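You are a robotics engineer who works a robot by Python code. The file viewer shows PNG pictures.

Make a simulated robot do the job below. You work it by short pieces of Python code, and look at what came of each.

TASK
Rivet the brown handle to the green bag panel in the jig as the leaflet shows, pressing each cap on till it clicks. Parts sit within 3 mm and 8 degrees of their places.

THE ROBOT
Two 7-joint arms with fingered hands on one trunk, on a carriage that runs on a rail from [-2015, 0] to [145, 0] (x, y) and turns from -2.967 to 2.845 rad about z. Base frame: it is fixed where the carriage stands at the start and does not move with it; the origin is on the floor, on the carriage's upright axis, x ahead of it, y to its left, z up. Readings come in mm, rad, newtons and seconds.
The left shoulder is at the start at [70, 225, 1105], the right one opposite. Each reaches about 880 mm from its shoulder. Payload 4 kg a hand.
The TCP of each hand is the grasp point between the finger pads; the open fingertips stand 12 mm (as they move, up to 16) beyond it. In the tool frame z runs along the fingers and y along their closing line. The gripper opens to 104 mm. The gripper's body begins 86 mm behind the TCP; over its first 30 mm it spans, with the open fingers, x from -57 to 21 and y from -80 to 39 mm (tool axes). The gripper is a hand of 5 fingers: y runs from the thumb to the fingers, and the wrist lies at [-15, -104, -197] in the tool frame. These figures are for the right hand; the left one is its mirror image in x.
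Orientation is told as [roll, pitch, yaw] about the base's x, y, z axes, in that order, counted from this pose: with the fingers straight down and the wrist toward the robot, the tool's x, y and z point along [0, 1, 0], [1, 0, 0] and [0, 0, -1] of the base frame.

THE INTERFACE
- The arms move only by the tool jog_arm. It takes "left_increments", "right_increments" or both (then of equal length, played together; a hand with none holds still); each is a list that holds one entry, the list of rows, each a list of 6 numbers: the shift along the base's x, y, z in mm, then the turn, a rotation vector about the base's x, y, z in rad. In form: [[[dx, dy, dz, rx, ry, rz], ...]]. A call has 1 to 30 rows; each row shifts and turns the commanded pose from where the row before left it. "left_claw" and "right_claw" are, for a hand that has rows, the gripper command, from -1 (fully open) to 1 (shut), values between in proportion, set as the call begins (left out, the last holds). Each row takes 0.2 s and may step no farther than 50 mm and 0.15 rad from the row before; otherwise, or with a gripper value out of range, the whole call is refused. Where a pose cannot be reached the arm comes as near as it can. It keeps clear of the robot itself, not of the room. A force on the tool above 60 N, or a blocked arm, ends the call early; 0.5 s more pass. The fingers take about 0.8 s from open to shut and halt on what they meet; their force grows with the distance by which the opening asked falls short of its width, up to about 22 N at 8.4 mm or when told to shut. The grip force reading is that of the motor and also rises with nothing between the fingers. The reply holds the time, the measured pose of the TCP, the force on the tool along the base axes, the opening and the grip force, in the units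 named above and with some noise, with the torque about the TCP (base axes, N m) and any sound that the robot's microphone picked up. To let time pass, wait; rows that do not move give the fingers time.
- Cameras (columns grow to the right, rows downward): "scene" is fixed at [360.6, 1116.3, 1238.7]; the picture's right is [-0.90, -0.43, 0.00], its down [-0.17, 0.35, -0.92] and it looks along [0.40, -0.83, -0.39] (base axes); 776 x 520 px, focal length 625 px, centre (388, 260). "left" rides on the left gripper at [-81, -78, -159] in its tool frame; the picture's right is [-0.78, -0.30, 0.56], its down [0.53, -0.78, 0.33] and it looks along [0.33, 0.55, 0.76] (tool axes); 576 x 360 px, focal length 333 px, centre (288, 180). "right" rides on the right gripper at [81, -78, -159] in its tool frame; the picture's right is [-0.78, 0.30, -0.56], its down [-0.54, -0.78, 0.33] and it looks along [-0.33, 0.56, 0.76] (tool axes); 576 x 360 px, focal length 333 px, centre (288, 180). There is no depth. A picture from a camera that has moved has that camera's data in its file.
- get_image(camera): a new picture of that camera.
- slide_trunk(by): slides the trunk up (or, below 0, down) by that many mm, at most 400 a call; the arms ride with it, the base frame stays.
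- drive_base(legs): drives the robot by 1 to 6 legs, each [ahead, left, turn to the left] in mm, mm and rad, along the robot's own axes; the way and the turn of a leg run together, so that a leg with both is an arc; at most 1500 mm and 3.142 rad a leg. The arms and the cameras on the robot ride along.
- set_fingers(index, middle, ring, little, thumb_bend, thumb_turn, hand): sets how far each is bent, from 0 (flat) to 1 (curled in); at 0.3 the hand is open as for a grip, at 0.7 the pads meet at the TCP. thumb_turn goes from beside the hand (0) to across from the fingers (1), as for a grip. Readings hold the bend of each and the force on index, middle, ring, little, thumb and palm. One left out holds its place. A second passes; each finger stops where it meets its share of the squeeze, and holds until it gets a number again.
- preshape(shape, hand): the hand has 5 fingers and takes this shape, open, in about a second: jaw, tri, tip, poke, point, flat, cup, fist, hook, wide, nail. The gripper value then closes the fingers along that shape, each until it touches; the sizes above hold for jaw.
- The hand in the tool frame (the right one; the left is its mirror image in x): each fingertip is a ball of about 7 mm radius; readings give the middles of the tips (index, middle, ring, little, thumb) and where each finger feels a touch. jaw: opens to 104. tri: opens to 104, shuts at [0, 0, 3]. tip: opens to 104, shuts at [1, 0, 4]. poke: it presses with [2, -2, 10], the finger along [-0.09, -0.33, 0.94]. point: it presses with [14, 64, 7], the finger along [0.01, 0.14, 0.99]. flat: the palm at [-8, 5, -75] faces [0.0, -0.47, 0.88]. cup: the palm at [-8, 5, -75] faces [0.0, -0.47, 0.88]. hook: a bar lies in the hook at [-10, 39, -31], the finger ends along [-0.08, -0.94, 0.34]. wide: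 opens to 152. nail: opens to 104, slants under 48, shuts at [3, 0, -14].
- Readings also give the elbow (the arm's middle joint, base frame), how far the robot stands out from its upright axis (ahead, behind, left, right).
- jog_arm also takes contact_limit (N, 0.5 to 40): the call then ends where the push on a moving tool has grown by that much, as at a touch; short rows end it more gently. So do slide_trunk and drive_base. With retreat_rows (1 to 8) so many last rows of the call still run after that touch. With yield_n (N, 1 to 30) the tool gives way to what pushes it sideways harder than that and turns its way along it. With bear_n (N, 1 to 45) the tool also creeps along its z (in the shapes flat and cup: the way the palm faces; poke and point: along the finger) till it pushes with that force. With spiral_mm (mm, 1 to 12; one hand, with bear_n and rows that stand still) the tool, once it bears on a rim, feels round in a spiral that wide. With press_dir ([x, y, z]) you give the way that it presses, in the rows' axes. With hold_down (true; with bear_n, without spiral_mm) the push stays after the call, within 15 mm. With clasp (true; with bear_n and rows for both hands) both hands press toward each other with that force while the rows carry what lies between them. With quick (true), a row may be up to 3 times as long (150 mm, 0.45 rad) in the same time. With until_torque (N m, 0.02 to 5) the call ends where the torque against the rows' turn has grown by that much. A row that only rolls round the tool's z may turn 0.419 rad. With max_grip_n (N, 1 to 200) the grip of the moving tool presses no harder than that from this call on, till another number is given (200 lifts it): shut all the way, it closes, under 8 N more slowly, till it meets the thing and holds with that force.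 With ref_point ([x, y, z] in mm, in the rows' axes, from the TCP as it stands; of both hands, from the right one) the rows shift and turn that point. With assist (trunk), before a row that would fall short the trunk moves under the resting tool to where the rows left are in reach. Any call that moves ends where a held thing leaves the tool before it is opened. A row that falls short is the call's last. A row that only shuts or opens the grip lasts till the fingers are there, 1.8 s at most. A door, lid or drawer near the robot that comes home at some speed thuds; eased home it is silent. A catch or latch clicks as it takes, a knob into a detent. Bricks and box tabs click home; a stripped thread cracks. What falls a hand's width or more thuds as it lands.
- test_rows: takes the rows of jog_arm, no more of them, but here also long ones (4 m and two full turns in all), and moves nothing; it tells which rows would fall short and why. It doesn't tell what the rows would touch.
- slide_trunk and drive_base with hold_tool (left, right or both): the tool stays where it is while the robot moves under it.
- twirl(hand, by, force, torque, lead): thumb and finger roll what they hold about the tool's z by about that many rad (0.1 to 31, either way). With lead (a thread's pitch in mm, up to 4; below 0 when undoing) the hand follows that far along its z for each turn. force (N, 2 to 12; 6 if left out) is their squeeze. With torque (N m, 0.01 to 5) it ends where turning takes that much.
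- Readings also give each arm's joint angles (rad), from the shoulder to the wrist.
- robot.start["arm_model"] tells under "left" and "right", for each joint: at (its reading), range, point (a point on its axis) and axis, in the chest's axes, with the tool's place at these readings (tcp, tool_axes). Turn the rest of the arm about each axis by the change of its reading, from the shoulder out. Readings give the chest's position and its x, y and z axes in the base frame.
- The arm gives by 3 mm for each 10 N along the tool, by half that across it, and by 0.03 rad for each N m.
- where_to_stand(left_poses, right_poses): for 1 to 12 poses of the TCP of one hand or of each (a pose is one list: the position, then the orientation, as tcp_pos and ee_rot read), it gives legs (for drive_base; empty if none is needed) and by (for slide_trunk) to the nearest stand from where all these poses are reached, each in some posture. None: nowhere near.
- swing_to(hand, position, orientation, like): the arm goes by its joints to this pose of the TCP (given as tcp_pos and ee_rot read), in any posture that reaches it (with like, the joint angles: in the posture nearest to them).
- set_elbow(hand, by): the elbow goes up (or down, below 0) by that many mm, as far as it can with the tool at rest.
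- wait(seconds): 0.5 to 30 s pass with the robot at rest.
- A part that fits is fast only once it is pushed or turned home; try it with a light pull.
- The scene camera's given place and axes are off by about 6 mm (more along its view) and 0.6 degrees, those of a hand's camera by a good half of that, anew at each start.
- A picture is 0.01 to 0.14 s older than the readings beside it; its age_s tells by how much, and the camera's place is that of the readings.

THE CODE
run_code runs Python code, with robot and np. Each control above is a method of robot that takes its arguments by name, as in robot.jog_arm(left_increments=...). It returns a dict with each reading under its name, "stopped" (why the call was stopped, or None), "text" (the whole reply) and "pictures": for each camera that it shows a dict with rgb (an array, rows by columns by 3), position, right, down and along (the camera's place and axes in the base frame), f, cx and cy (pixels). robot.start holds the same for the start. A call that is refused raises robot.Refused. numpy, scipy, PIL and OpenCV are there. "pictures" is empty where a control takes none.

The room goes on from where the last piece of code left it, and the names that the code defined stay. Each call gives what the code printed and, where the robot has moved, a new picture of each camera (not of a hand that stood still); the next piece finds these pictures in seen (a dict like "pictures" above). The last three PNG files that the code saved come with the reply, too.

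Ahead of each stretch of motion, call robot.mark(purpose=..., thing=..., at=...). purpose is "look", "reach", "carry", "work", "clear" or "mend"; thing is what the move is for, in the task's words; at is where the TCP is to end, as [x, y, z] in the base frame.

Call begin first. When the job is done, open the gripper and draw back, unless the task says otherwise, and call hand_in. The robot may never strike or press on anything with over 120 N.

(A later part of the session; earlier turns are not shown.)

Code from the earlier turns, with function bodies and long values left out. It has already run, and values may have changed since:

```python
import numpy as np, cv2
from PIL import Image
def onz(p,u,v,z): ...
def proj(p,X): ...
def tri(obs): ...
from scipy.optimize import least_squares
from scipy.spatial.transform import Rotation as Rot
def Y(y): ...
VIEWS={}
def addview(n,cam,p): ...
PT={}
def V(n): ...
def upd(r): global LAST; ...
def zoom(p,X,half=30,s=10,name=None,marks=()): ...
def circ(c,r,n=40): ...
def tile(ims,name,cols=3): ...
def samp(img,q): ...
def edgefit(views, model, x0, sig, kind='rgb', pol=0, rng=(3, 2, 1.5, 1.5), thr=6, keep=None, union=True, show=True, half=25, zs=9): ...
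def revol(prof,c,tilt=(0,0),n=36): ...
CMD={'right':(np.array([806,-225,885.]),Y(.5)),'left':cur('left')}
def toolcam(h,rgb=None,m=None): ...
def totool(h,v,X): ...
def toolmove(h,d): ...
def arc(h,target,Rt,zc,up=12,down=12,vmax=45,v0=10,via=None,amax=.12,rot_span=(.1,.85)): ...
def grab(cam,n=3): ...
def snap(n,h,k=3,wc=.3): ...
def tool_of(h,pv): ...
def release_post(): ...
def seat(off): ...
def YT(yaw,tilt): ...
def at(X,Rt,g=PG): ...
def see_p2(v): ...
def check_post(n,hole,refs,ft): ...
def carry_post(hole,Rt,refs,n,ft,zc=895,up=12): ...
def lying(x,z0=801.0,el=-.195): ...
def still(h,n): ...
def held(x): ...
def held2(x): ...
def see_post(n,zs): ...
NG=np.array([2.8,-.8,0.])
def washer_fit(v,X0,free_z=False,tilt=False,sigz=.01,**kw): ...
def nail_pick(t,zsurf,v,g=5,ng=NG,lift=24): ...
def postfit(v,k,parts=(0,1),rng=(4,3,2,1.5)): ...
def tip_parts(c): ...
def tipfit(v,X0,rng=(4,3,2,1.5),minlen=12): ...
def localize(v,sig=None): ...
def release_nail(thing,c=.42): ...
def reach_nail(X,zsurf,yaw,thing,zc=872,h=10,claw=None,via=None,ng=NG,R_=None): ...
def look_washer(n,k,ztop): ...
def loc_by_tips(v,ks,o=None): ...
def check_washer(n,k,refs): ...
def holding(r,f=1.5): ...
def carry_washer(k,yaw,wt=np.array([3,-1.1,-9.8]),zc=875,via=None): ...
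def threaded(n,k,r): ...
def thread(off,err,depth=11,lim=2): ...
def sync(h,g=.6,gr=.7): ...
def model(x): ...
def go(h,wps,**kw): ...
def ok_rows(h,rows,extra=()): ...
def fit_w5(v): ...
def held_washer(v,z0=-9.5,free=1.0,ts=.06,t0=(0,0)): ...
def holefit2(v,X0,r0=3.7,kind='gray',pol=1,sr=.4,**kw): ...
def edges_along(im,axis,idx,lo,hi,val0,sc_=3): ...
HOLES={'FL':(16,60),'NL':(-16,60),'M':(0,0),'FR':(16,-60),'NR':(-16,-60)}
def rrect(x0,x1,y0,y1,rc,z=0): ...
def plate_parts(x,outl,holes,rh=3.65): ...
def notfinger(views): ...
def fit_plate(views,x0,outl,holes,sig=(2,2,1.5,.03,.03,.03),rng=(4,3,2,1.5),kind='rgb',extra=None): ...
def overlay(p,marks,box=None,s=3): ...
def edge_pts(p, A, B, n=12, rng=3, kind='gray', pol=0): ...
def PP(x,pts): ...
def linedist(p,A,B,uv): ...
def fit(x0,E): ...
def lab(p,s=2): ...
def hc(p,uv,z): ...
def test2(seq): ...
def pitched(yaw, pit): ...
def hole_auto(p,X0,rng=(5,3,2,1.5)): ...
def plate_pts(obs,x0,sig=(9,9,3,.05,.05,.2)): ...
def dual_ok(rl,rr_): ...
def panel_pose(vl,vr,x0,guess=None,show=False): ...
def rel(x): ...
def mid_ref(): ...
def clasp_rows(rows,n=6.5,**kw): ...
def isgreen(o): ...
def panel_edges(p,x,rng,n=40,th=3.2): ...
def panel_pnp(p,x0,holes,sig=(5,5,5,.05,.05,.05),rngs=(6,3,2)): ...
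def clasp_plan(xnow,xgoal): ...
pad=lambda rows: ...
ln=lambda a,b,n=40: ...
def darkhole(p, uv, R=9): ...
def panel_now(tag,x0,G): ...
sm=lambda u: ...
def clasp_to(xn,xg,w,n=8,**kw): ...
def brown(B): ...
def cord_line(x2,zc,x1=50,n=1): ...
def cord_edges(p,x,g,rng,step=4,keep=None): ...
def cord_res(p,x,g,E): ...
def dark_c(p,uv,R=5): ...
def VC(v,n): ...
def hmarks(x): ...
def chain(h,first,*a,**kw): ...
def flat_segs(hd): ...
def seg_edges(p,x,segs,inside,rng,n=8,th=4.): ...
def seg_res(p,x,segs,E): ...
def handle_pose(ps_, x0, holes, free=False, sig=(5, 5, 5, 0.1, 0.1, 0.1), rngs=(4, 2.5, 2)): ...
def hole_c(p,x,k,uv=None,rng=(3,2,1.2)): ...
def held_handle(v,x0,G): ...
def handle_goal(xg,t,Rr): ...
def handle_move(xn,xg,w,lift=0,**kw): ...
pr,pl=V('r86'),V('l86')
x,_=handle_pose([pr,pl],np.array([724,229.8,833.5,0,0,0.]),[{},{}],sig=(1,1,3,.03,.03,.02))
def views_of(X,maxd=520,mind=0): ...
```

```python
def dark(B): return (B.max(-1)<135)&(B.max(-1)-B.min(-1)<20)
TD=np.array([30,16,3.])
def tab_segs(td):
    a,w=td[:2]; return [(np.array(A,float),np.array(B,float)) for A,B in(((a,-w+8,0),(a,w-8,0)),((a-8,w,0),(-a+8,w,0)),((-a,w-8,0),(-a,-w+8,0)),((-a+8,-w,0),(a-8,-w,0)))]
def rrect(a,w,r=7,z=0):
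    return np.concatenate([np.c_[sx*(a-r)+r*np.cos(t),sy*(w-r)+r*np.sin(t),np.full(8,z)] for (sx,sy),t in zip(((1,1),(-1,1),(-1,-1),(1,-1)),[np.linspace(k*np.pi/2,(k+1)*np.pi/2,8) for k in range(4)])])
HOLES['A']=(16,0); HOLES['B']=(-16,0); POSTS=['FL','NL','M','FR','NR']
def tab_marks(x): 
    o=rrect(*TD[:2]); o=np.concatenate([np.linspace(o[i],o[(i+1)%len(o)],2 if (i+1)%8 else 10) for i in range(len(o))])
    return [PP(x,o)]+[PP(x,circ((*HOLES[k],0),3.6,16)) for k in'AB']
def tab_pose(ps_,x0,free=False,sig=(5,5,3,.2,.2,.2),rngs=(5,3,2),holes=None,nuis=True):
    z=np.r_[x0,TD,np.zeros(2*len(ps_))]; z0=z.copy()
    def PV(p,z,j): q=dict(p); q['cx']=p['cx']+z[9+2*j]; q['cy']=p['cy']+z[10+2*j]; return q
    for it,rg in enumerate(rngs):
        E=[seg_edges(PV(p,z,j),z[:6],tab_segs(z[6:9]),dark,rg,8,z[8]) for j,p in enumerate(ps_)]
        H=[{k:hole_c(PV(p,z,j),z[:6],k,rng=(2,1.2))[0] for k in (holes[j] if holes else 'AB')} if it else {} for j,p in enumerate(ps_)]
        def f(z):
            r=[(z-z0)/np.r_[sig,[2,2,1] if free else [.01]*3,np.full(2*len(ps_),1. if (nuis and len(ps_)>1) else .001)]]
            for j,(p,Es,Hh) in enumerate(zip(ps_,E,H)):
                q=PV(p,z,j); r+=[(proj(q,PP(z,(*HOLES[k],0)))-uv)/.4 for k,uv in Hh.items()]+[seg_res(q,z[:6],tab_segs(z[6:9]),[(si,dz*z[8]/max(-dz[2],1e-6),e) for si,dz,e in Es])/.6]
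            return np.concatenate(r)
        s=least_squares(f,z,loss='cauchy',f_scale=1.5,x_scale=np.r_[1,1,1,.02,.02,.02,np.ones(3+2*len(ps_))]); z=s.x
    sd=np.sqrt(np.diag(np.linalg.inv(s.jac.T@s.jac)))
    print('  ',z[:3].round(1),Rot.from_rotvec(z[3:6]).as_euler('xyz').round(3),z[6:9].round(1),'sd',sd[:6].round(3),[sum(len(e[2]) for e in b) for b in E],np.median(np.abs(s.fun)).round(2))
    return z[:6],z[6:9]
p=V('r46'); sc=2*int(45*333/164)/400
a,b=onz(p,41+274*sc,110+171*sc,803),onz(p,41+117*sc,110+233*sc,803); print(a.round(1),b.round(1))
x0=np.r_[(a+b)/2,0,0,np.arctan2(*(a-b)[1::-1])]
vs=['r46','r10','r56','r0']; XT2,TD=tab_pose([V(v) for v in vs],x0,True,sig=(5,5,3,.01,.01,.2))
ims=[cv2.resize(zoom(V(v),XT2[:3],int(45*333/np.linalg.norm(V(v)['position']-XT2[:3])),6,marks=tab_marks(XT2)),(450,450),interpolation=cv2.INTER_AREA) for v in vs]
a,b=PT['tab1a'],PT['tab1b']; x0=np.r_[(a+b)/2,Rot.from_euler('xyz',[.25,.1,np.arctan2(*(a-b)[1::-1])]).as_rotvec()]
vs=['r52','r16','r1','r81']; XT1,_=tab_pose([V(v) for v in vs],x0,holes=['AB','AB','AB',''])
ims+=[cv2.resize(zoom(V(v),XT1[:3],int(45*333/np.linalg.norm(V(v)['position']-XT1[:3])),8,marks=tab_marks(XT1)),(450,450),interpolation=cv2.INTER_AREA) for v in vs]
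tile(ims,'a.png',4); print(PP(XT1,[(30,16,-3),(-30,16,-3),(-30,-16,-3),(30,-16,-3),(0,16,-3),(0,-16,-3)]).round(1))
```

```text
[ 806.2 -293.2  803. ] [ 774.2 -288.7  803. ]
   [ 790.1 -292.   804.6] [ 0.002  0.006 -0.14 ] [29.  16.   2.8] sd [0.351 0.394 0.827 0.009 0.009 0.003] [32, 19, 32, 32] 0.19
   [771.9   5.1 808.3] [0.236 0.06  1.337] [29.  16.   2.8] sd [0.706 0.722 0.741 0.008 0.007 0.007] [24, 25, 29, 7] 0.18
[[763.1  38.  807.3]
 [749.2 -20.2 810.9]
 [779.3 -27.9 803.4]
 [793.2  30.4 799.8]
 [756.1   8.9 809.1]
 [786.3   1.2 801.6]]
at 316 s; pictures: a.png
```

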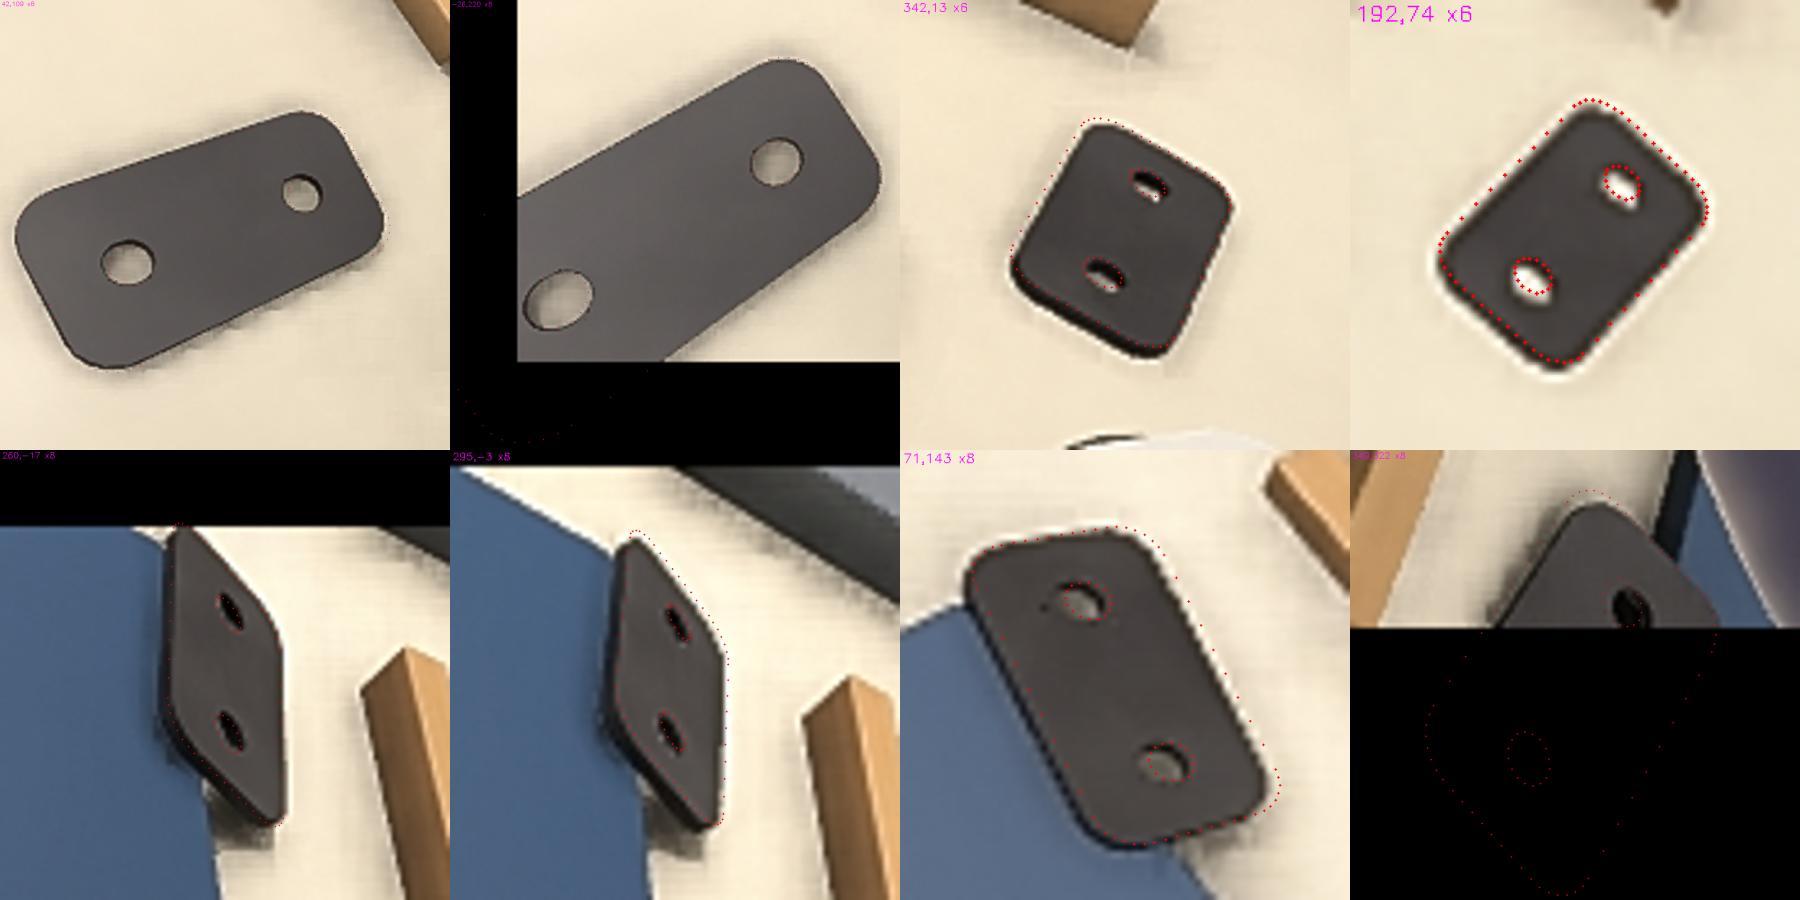

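```python
tc=toolcam('right')
def onx(uv,x): 
    d=tc['along']+tc['right']*(uv[0]-288)/333+tc['down']*(uv[1]-180)/333; return (tc['position']+d*(x-tc['position'][0])/d[0]).round(1)
Image.fromarray(zoom(V('r63'),(320,220),130,4,marks=[proj(tc,np.array([[1.1,23.2,-13.1],[2.5,-23.4,-16.3],[2.8,15,-7.2],[2.8,-15,-7.2]]))])).save('a.png')
for n,uv,x in(('DIP',(310.5,165),9),('PIP',(338.5,128.5),11),('midPIP',(322,219),-2),('thumbIP',(261,310),10)): print(n,onx(uv,x),onx(uv,x+2))
# rosette
def red(B): return (B[...,0]-B[...,1]>.42*B[...,0])&(np.abs(B[...,1]-B[...,2])<.12*B[...,0]+4)&(B[...,0]>35)
ps=V('s86'); p=V('r83')
def rmodel(x): return [revol([(x[2],0),(x[2],x[3]),(x[2]-3,x[3]+1.5)],(x[0],x[1],800.3),(0,0),60)]
B=p['rgb'].astype(float)
x,q,ims=edgefit([p,ps],rmodel,[975,35,19,5],[5,5,3,3],'gray',1,rng=(8,5,3,2),keep=lambda vi,j,q,n:(samp([p,ps][vi]['rgb'].astype(float),q+n*4).mean(1)>140),half=45,zs=8); print(x.round(1),q); tile(ims,'b.png',2)
```

```text
DIP [  9.   36.3 -21.7] [ 11.   32.9 -25.6]
PIP [ 11.   50.9 -42.7] [ 13.   47.  -46.1]
midPIP [ -2.    3.8 -31.4] [  0.    1.7 -34.5]
thumbIP [ 10.  -46.7 -24.2] [ 12.  -47.6 -28. ]
[992.9  38.9  13.6  10. ] (0.1, 41)
at 316 s; pictures: a.png, b.png
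```

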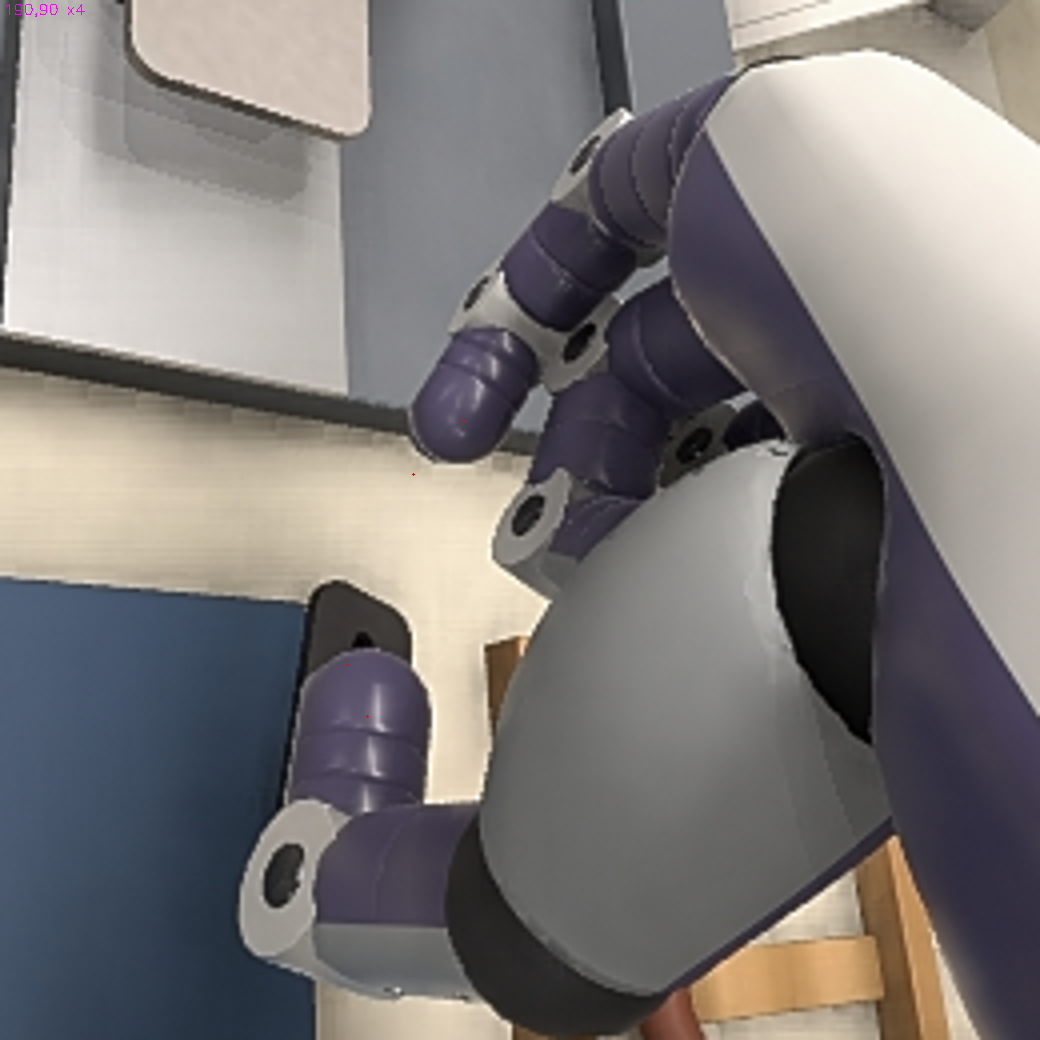

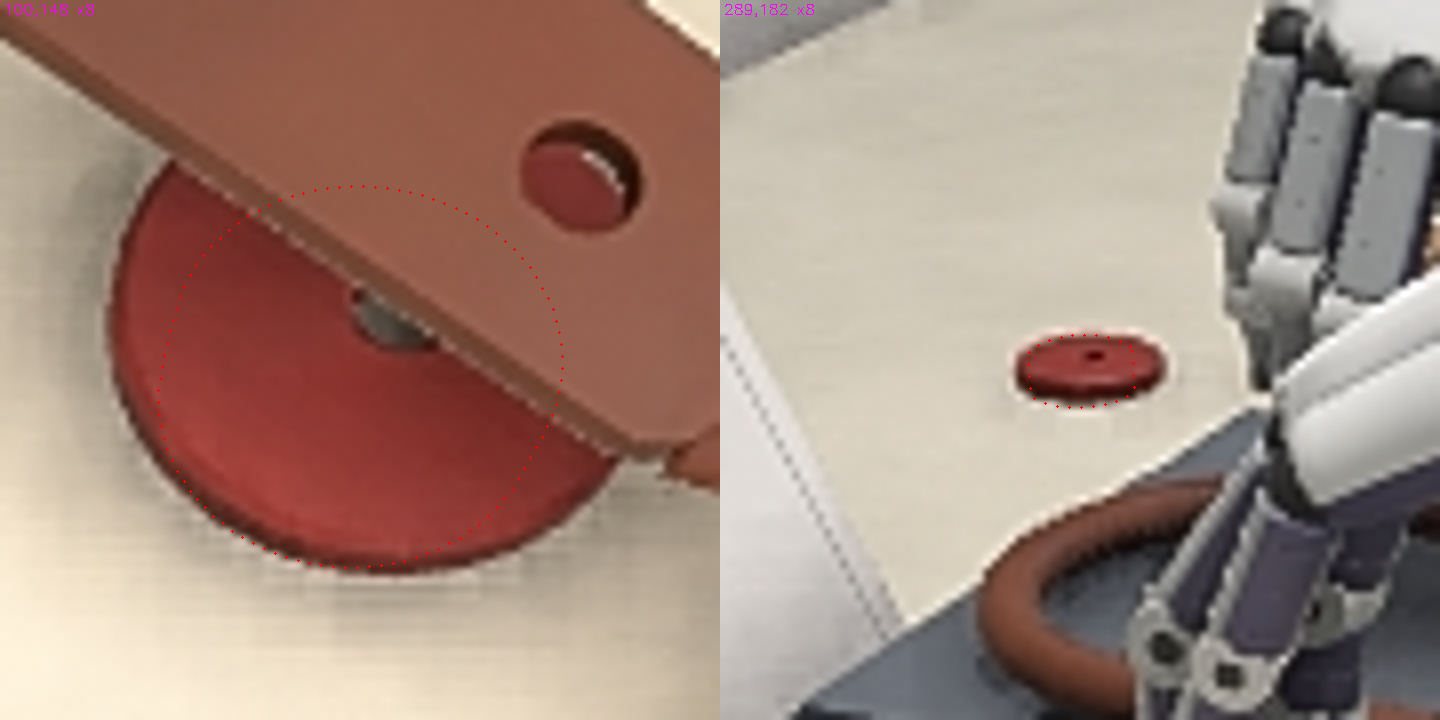

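```python
X,_=tri([(p,152.7,187.),(ps,335.8,226.5)]); print(X.round(1))
def rmodel(x): return [revol([(x[2]-.7,0),(x[2],1),(x[2],x[3]-1),(x[2]-2,x[3])],(x[0],x[1],800.5),(0,0),60)]
vv=[p,V('r82'),V('r81'),ps]
x,q,ims=edgefit(vv,rmodel,[X[0],X[1],19,6],[3,3,2,2],'gray',1,rng=(4,3,2),keep=lambda vi,j,q,n:(samp(vv[vi]['rgb'].astype(float),q+n*3.5)[:,1]>120)&red(samp(vv[vi]['rgb'].astype(float),q-n*2.5)),half=45,zs=5); print(x.round(1),q); tile(ims,'b.png',4); XR=x.copy()
```

```text
[992.8  32.7 807.5]
[994.6  33.3  19.9   6.6] (0.23, 401)
at 316 s; pictures: b.png
```

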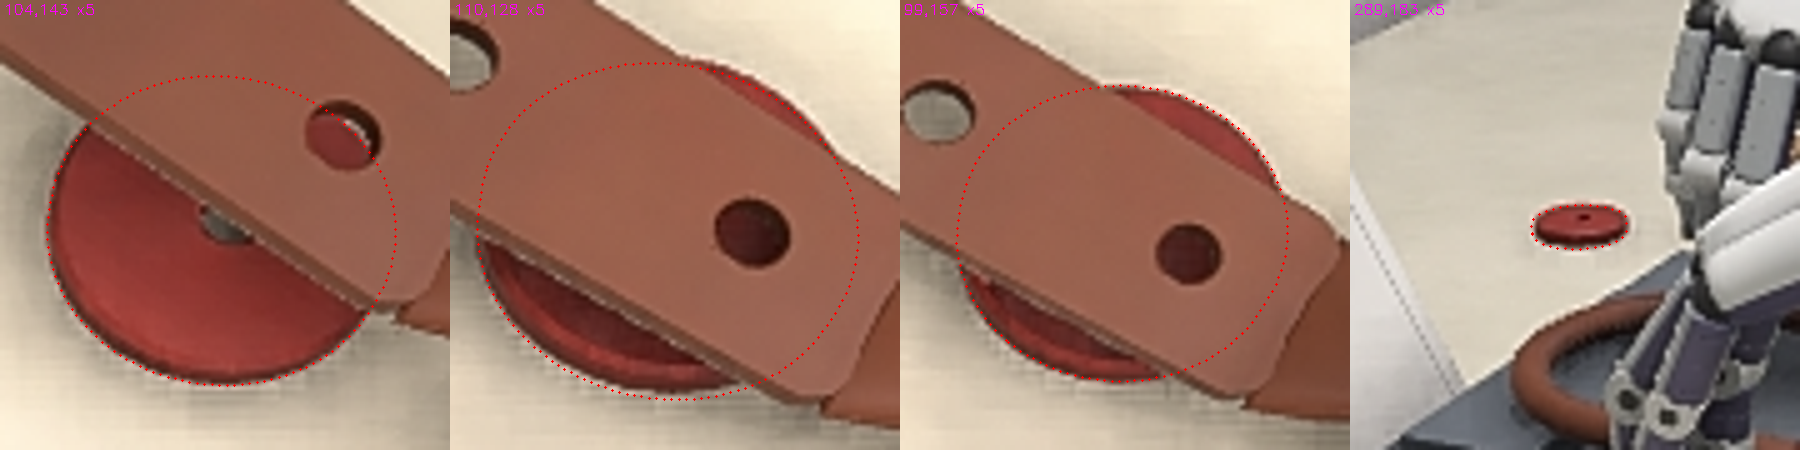

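```python
print(NG, onz(V('r83'),211.5,226.5,815).round(1),onz(V('r83'),222,232,815).round(1))
RR=Y(-.22); T_=np.array([XR[0],XR[1],800-7.2+30])-RR@NG
sync('right'); rr_=arc('right',T_,RR,885,up=12,down=30,vmax=30,v0=9,rot_span=(.08,.88),via=[(900,90,885)])
rl=arc('left',(450,470,930),Y(.2),930,up=10,down=0,vmax=30,v0=8)
print(len(rr_[0]),len(rl[0]))
n=max(len(rl[0]),len(rr_[0])); pad=lambda rows:rows+[[0]*6]*(n-len(rows))
if dual_ok(pad(rl[0])+[[0]*6],pad(rr_[0])+[[0,0,-33,0,0,0]]):
    robot.mark(purpose='reach',thing='red rosette',at=[float(a) for a in (T_-[0,0,30]).round()])
    r=go('right',rr_,other=(rl,-.6))
    r=upd(robot.preshape(shape='nail',hand='right')); print(r['right_fingertips'])
    snap('r87','right'); addview('s87','scene',grab('scene',3))
```

```text
[ 2.8 -0.8  0. ] [950.3  30.5 815. ] [943.1  28.7 815. ]
19 13
t 320.5 right pos [995.8, 29.2, 819.7] rot [0.002, -0.004, -0.221] F [0.2, -0.4, 0.0] T [0.0, 0.03, -0.02] w 31.5 ff [0.0, 0.1, 0.0, 0.0, 0.0, 0.1]
   > left joints allow a turn about the tool's z of: [3.665, -2.269]
   > right joints allow a turn about the tool's z of: [0.349, -1.047]
   meas-cmd [ 1.1 -1.2 -3.1] [ 0.001 -0.004 -0.001]
t 320.5 left pos [450.9, 470.8, 930.6] rot [-0.002, 0.006, 0.207] F [-0.2, -0.4, -1.4] T [-0.01, -0.03, 0.01] w 82.3 ff [0.0, 0.0, 0.0, 0.0, 0.0, 0.1]
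   > left joints allow a turn about the tool's z of: [3.665, -2.269]
   > right joints allow a turn about the tool's z of: [0.349, -1.047]
   meas-cmd [0.9 0.8 0.6] [-0.003  0.005  0.007]
[[-0.2, 58.0, 2.5], [-8.4, -3.6, -43.6], [-25.4, -7.9, -51.8], [-37.0, -7.9, -56.4], [-0.1, -58.1, 2.4]]
at 322 s; pictures: scene, right, left
```

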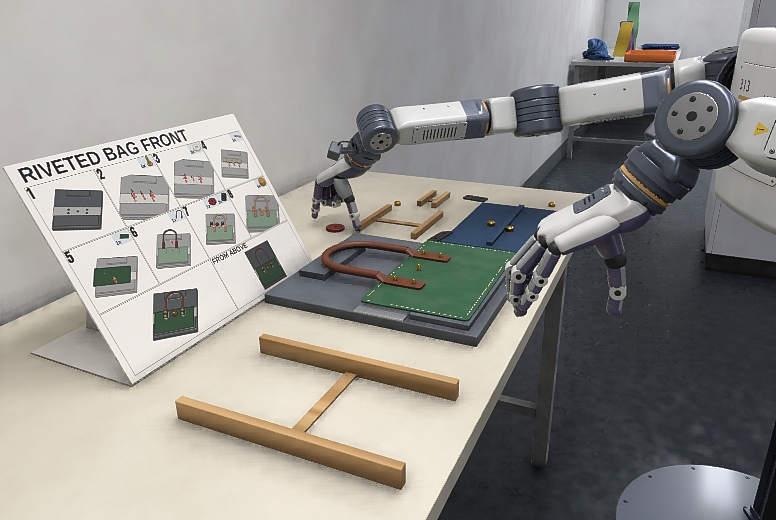

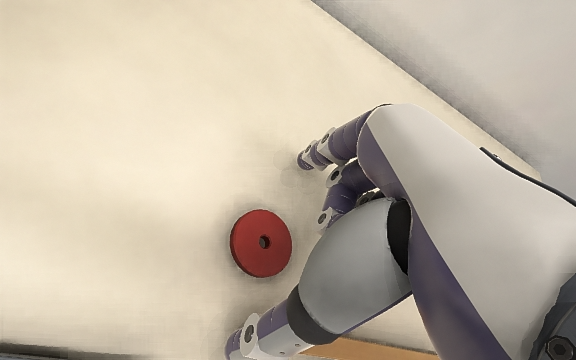

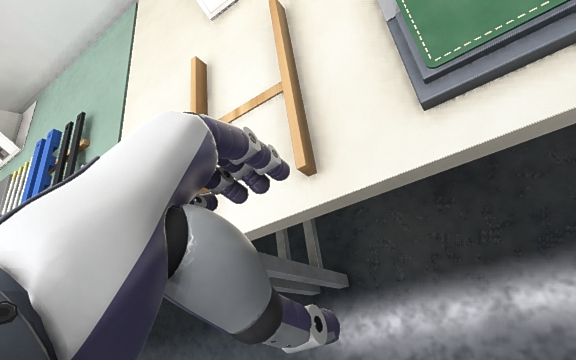

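```python
def ros_fit(v,X0,zs=.01,tilt=False):
    pv=V(v); B=pv['rgb'].astype(float)
    def model(x):
        Rm=Rot.from_rotvec([x[3],x[4],0]).as_matrix()
        return [revol([(19.2,0),(19.9,1),(19.9,5.6),(17.9,6.6)],x[:3],x[3:5],60),circ((0,0,6.6),3.6,40)@Rm.T+x[:3]]
    def k(vi,j,q,n):
        o=samp(B,q+n*3); purple=(o[:,2]-o[:,1]>8)&(o[:,0]-o[:,1]>2)&~red(o)
        return (red(samp(B,q-n*2.5))&~purple&~red(o)) if j==0 else red(o)
    ts=.2 if tilt else 1e-3
    x,q,ims=edgefit([pv],model,list(X0)+[0,0],[4,4,zs,ts,ts],'rgb',0,rng=(5,3,2,1.5),keep=k,union=False,half=45,zs=8)
    return x,q,ims[0]
x,q,im=ros_fit('r87',(XR[0],XR[1],800.5)); x2,q2,im2=ros_fit('r87',x[:3],3,True); tile([im,im2],'a.png',2); print(x.round(2),q,x2.round(2),q2)
t=totool('right','r87',x[:3]); print(t.round(1))
a=toolmove('right',(t[0]-2.0,t[1]+.4,6))
r=go('right',[(CMD['right'][0],None,5),(a,None,4)],claw=.07,max_grip_n=200,pad=1); print(r['right_fingertips'])
snap('r88','right'); x,q,im=ros_fit('r88',x[:3]); t=totool('right','r88',x[:3]); print(t.round(1))
```

```text
[994.42  31.89 800.5   -0.03  -0.  ] (0.11, 302) [994.23  32.24 801.15  -0.01  -0.01] (0.1, 303)
[ 2.4 -1.9 20.8]
t 325.9 right pos [993.0, 33.3, 815.8] rot [0.002, -0.004, -0.221] F [-1.0, -0.4, 0.9] T [0.0, 0.03, -0.03] w 49.0 ff [0.0, 0.1, 0.1, 0.1, 0.0, 0.0]
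   > right joints allow a turn about the tool's z of: [0.349, -1.047]
   meas-cmd [-0.4  2.2 -1. ] [ 0.001 -0.004 -0.001]
[[0.3, 30.8, -13.4], [-9.1, -4.2, -46.1], [-25.5, -7.1, -54.7], [-36.4, -8.2, -61.9], [0.9, -32.0, -14.1]]
[ 1.2  0.6 15.1]
at 326 s; pictures: scene, right, a.png
```

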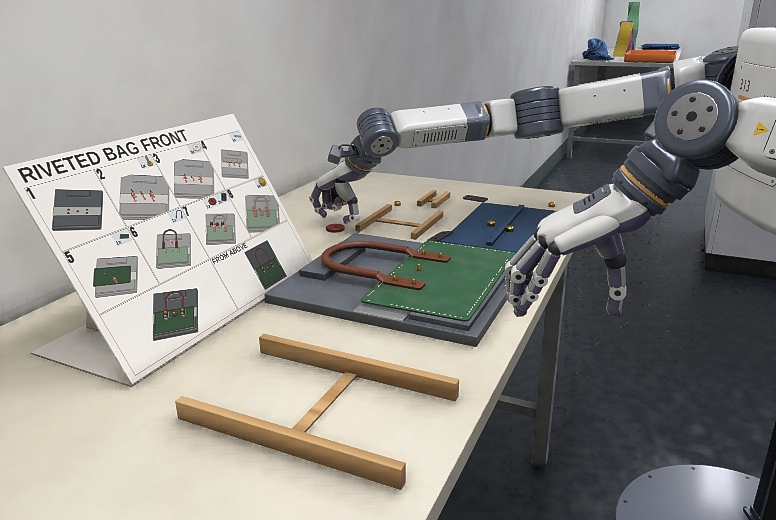

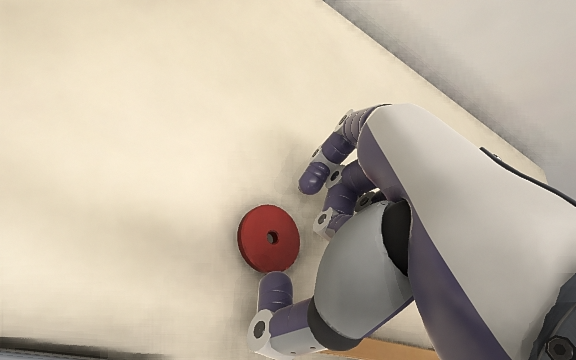

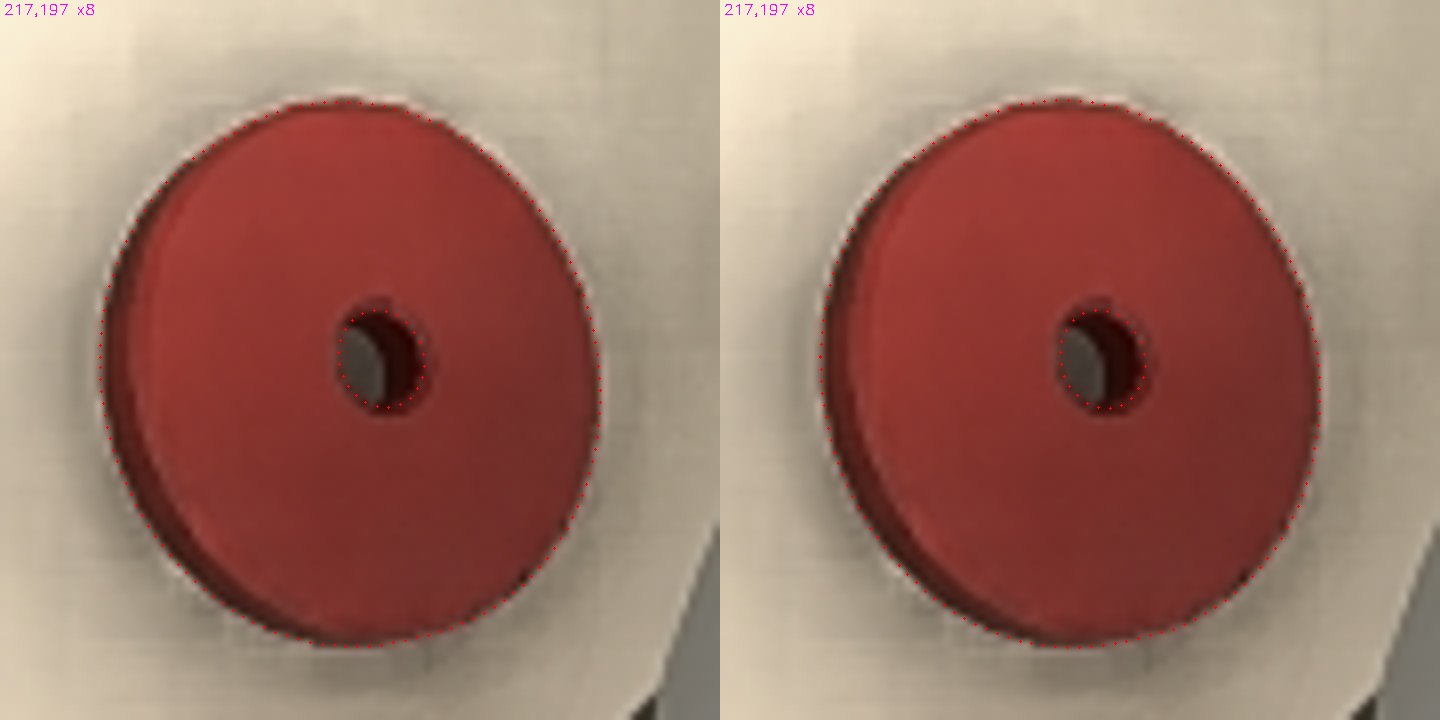

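```python
RG=np.array([1.2,-.5])
a=toolmove('right',(t[0]-RG[0],t[1]-RG[1],t[2]+7.2-3))
r=go('right',[(a,None,5)],contact_limit=2)
snap('r89','right'); x,q,im=ros_fit('r89',x[:3],1.5); t=totool('right','r89',x[:3]); print(x.round(1),q,t.round(1)); Image.fromarray(im).save('a.png')
```

```text
t 327.2 right pos [995.2, 31.2, 794.7] rot [0.002, -0.004, -0.221] F [0.0, -0.3, -0.4] T [-0.01, -0.02, -0.02] w 49.0 ff [0.1, 0.0, 0.0, 0.1, 0.0, 0.0]
   > right joints allow a turn about the tool's z of: [0.175, -0.873]
   meas-cmd [ 0.7  0.4 -2.8] [ 0.001 -0.004 -0.001]
[995.1  33.1 800.5  -0.   -0. ] (0.11, 297) [ 1.8 -0.6 -5.1]
at 327 s; pictures: scene, right, a.png
```

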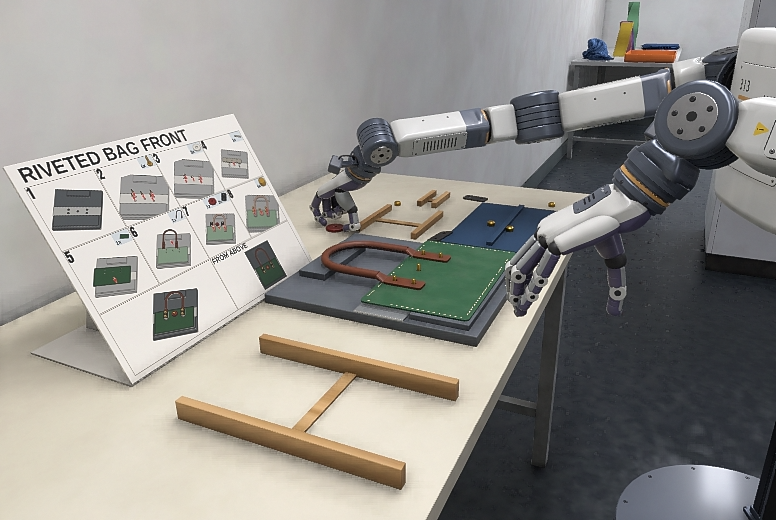

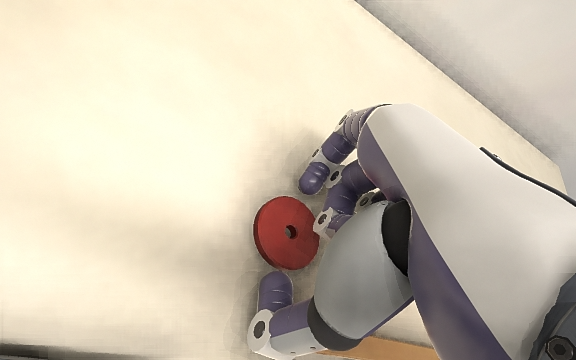

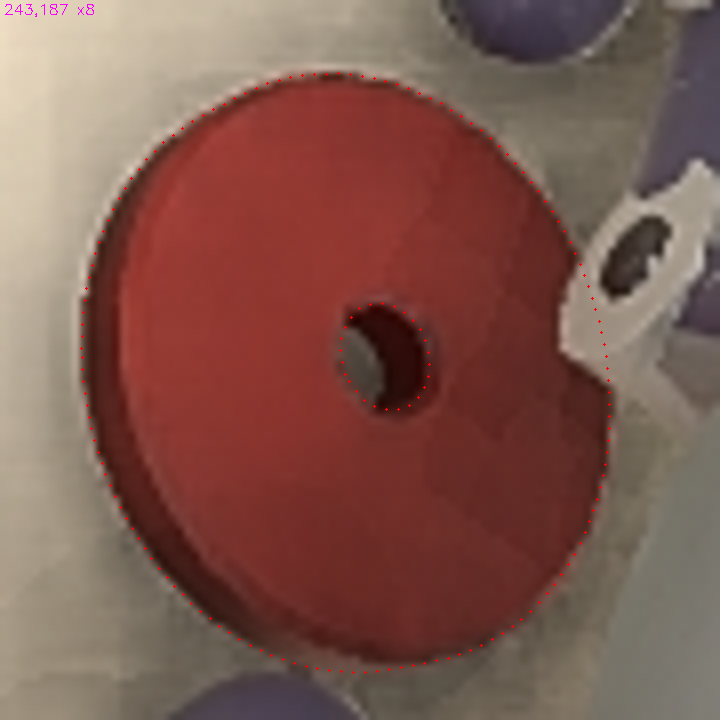

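```python
def nail_close(g=5):
    r=go('right',still('right',4),bear_n=3,quiet=True)
    for i in range(2):
        if r['right_finger forces'][0]+r['right_finger forces'][4]<1.5: r=go('right',still('right',3),bear_n=3,quiet=True)
    print('down',r['right_tcp_pos'],r['right_force'],r['right_finger forces'],r.get('right_touch'))
    r=go('right',still('right',5),claw=1,max_grip_n=g,bear_n=3,quiet=True)
    print('shut',r['right_tcp_pos'],r['right_force'],r['right_width'],r['right_finger forces'],r.get('right_touch'),r['right_fingertips'][::4])
    return r
r=nail_close(5)
if holding(r):
    robot.mark(purpose='carry',thing='red rosette',at=[724,228,826])
    p0=CMD['right'][0]; r=go('right',[(p0+[0,0,24],None,8)]); print(r['right_fingertips'][::4])
    snap('r90','right'); x,q,im=ros_fit('r90',x[:3]+[0,0,23],3,True); t=totool('right','r90',x[:3]); print(x.round(2),q,t.round(1)); Image.fromarray(im).save('a.png')
```

```text
down [995.2, 31.3, 794.5] [-0.7, 0.2, 3.3] [0.1, 0.1, 0.0, 0.0, 3.2, 0.0] [None, None, None, None, [-3.8, -26.6, -6.2]]
shut [995.8, 32.2, 792.7] [0.1, 0.0, 2.2] 34.7 [6.8, 0.0, 0.0, 0.1, 5.7, 0.0] [[1.5, 19.8, -11.3], None, None, None, [0.9, -19.8, -11.1]] [[3.0, 23.6, -13.8], [1.9, -26.7, -15.4]]
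t 330.7 right pos [995.4, 32.0, 815.7] rot [0.002, -0.004, -0.219] F [-0.8, 0.5, -0.5] T [-0.01, -0.03, 0.02] w 34.2 ff [5.0, 0.1, 0.0, 0.1, 4.9, 0.1]
   > right_touch: [[0.4, 19.2, -11.4], -, -, -, [0.5, -20.3, -10.9]]
   > right joints allow a turn about the tool's z of: [0.349, -1.047]
   meas-cmd [-0.4 -0.2 -1. ] [-0.002  0.002  0.002]
[[3.0, 23.6, -13.8], [1.9, -26.7, -15.4]]
[994.94  33.51 822.53  -0.04   0.  ] (0.1, 269) [ 2.1 -0.5 -7.4]
at 331 s; pictures: scene, right, a.png
```

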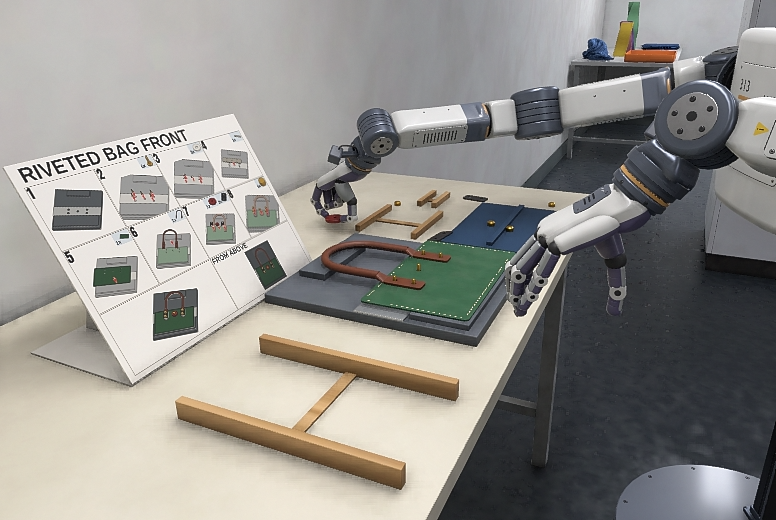

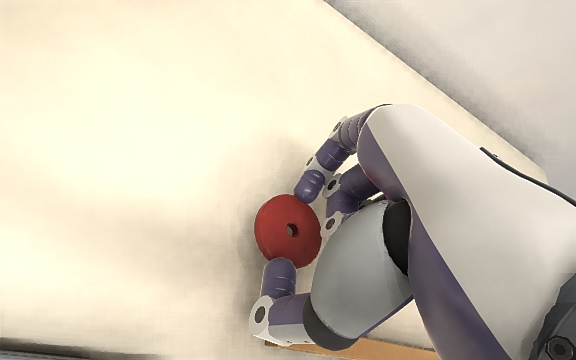

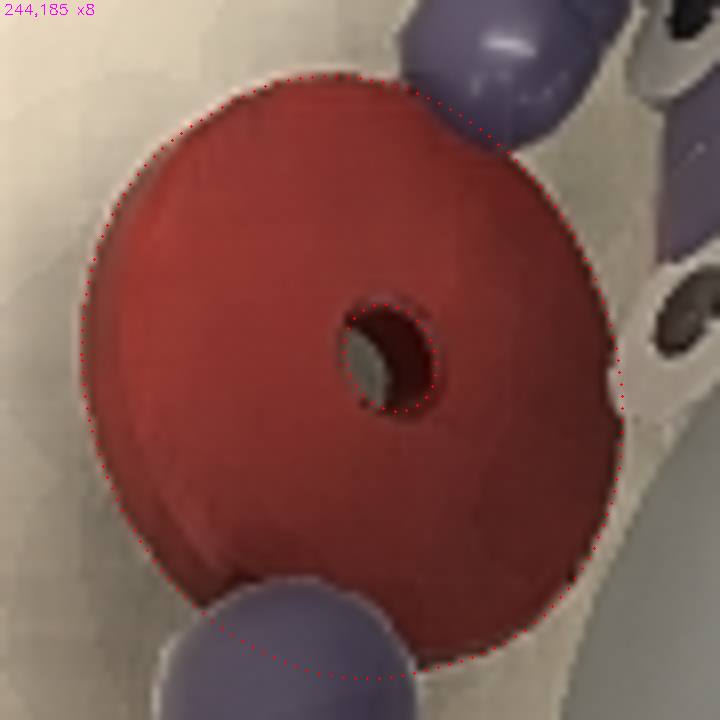

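```python
RT=Y(.5); tg=PT['uM']+[0.2,0,6]-RT@t
sync('right'); rr_=arc('right',tg,RT,866,up=16,down=10,vmax=32,v0=7)
if ok_rows('right',rr_[0],[[0,0,-20,0,0,0]]):
    r=go('right',rr_,pad=1)
    snap('r91','right'); addview('s91','scene',grab('scene',3))
    x,q,im=ros_fit('r91',PT['uM']+[0,0,6],3,True); t=totool('right','r91',x[:3]); print(x.round(2),q,t.round(1))
    Image.fromarray(zoom(V('r91'),(260,170),165,3,marks=[PT['u'+k] for k in POSTS])).save('a.png')
```

```text
t 334.2 right pos [725.1, 227.0, 841.1] rot [-0.002, 0.007, 0.498] F [0.0, 0.1, -1.2] T [-0.02, 0.0, -0.01] w 34.1 ff [4.4, 0.0, 0.1, 0.1, 4.7, 0.1]
   > right_touch: [[1.0, 19.2, -12.2], -, -, -, [0.2, -20.4, -11.2]]
   > right joints allow a turn about the tool's z of: [1.92, -2.269]
   meas-cmd [-0.3 -1.2  0.2] [-0.005  0.005 -0.002]
[723.66 229.23 848.85  -0.04  -0.04] (0.27, 256) [ 2.3 -0.6 -7.6]
at 334 s; pictures: scene, right, a.png
```

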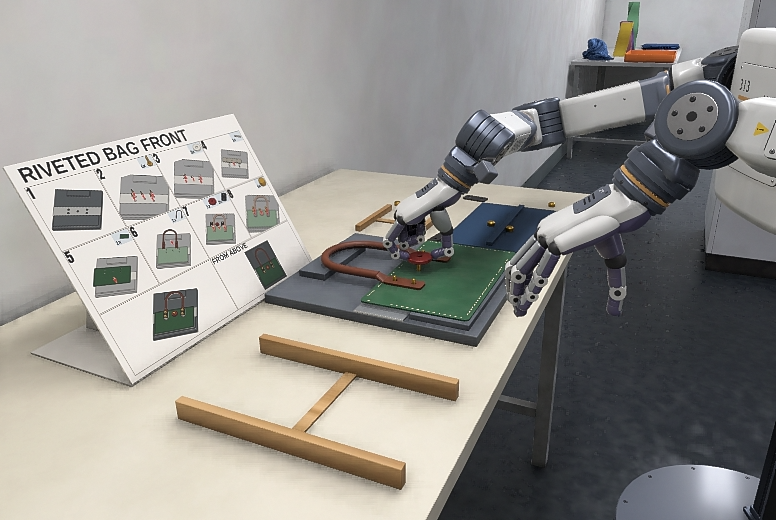

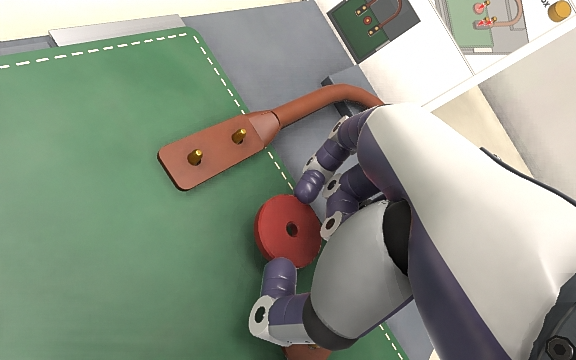

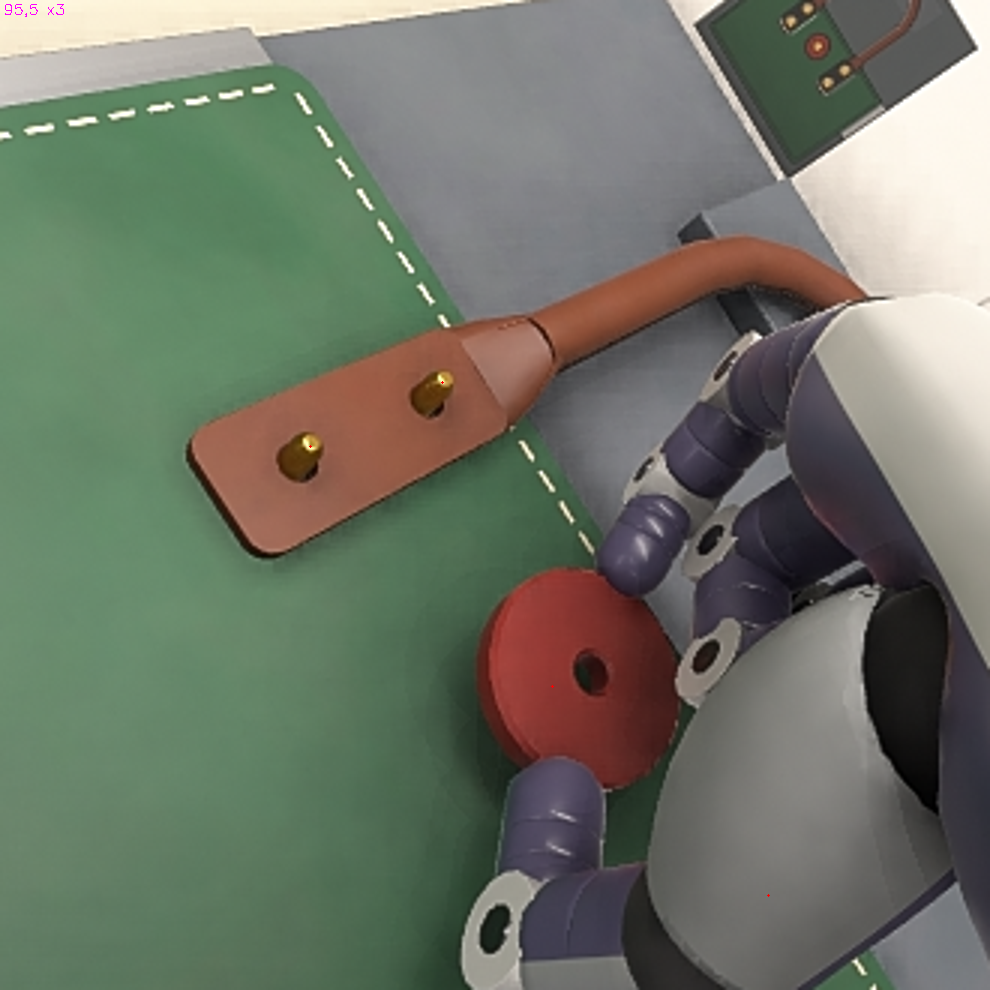

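```python
p0=CMD['right'][0]; o=np.array([.5,1.1,0])
r=go('right',[(p0+o+[0,0,-2],None,2.5),(p0+o+[0,0,-10],None,2.5),(p0+o+[0,0,-17.5],None,3)],contact_limit=2)
snap('r92','right'); x,q,im=ros_fit('r92',PT['uM']+[0,0,-11],3,True); t=totool('right','r92',x[:3]); print(x.round(2),q,t.round(1)); Image.fromarray(im).save('a.png')
```

```text
t 336.2 right pos [725.1, 228.7, 823.1] rot [-0.002, 0.007, 0.498] F [0.4, -0.2, -0.4] T [-0.01, -0.02, 0.0] w 34.1 ff [4.6, 0.0, 0.1, 0.0, 4.7, 0.1]
   > right_touch: [[0.9, 18.5, -11.2], -, -, -, [-0.2, -20.1, -11.1]]
   > right joints allow a turn about the tool's z of: [1.92, -2.269]
   meas-cmd [-0.8 -0.6 -0.3] [-0.005  0.005 -0.002]
[724.71 230.31 831.03  -0.02   0.09] (0.3, 181) [ 1.3  0.4 -7.5]
at 336 s; pictures: scene, right, a.png
```

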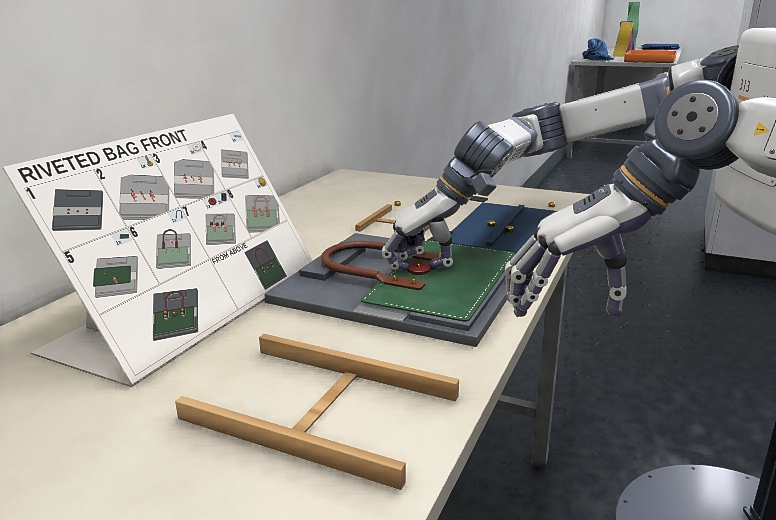

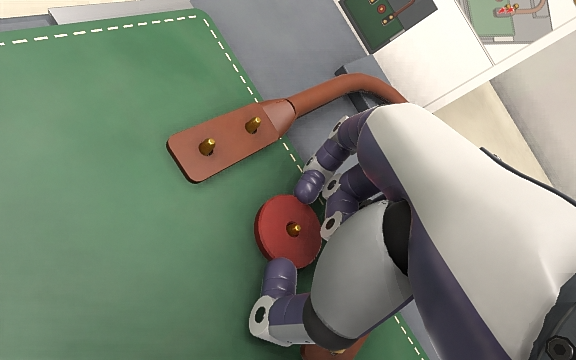

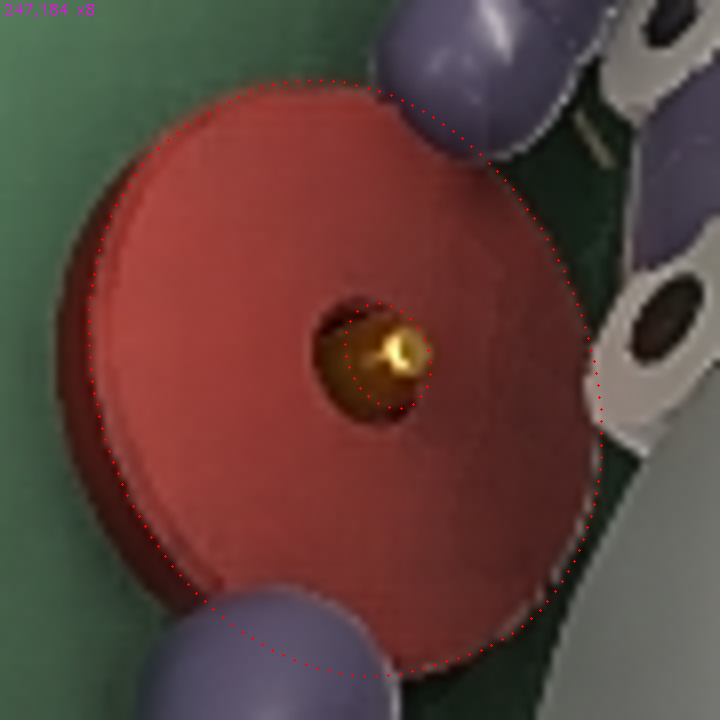

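```python
robot.mark(purpose='clear',thing='red rosette',at=[725,229,860])
r=go('right',still('right',3),claw=.1,max_grip_n=200,quiet=True); print(r['right_width'],r['right_finger forces'])
if r['right_width']>42:
    p0=CMD['right'][0]; r=go('right',[(p0+[0,0,8],None,8),(p0+[0,0,38],None,15)],quiet=True)
    snap('r93','right')
    RP=pitched(-.234,-.16); tipI=np.array([-.2,58,2.5])
    E_=PP(XT1,(0,-16,-1.4)); u=np.array([np.cos(-.234),np.sin(-.234),0]); Ip=E_+u*10.5; Ip[2]=808.3
    Pp_=Ip-RP@tipI; print(E_.round(1),Pp_.round(1),(Pp_+RP@[0,-58,2.4]).round(1))
    rr_=arc('right',Pp_+[0,0,16],RP,878,up=5,down=20,vmax=32,v0=12)
    if ok_rows('right',rr_[0],[[0,0,-17,0,0,0],[-24,5,0,0,0,0]]):
        robot.mark(purpose='reach',thing='black tab',at=[float(a) for a in Pp_.round()])
        r=go('right',rr_,claw=-1); print(r['right_fingertips'][::4])
        snap('r94','right'); x,_=tab_pose([V('r94')],XT1,sig=(2,2,1,.05,.05,.05))
        pm,Rm=tool_of('right',V('r94')); T=pm+np.array(r['right_fingertips'])@Rm.T; print(T[[0,4]].round(1),PP(x,(0,-16,-1.4)).round(1))
        Image.fromarray(zoom(V('r94'),(270,200),110,5,marks=tab_marks(x)+[circ((*T[0][:2],807),7,30),np.linspace((812,28,815),(812,-40,815),30)])).save('a.png')
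```

```text
46.4 [0.0, 0.1, 0.0, 0.0, 0.0, 0.1]
[786.7   1.2 803.2] [741.6  12.2 820. ] [685.5  25.5 826.9]
t 341.5 right pos [741.5, 10.7, 835.3] rot [0.004, 0.166, -0.236] F [-0.8, 0.3, 0.1] T [-0.01, -0.02, 0.0] w 99.7 ff [0.1, 0.0, 0.0, 0.1, 0.0, 0.0]
   > right joints allow a turn about the tool's z of: [1.745, -4.014]
   meas-cmd [-0.1 -1.5 -0.7] [ 0.005  0.005 -0.003]
[[0.3, 58.3, 2.3], [-0.3, -58.9, 1.5]]
   [771.6   5.2 808. ] [0.244 0.057 1.338] [29.  16.   2.8] sd [0.296 0.358 0.867 0.017 0.014 0.01 ] [28] 0.1
[[796.8  -1.9 823.4]
 [684.4  24.4 843.5]] [786.3   1.4 802.7]
at 342 s; pictures: scene, right, a.png
```

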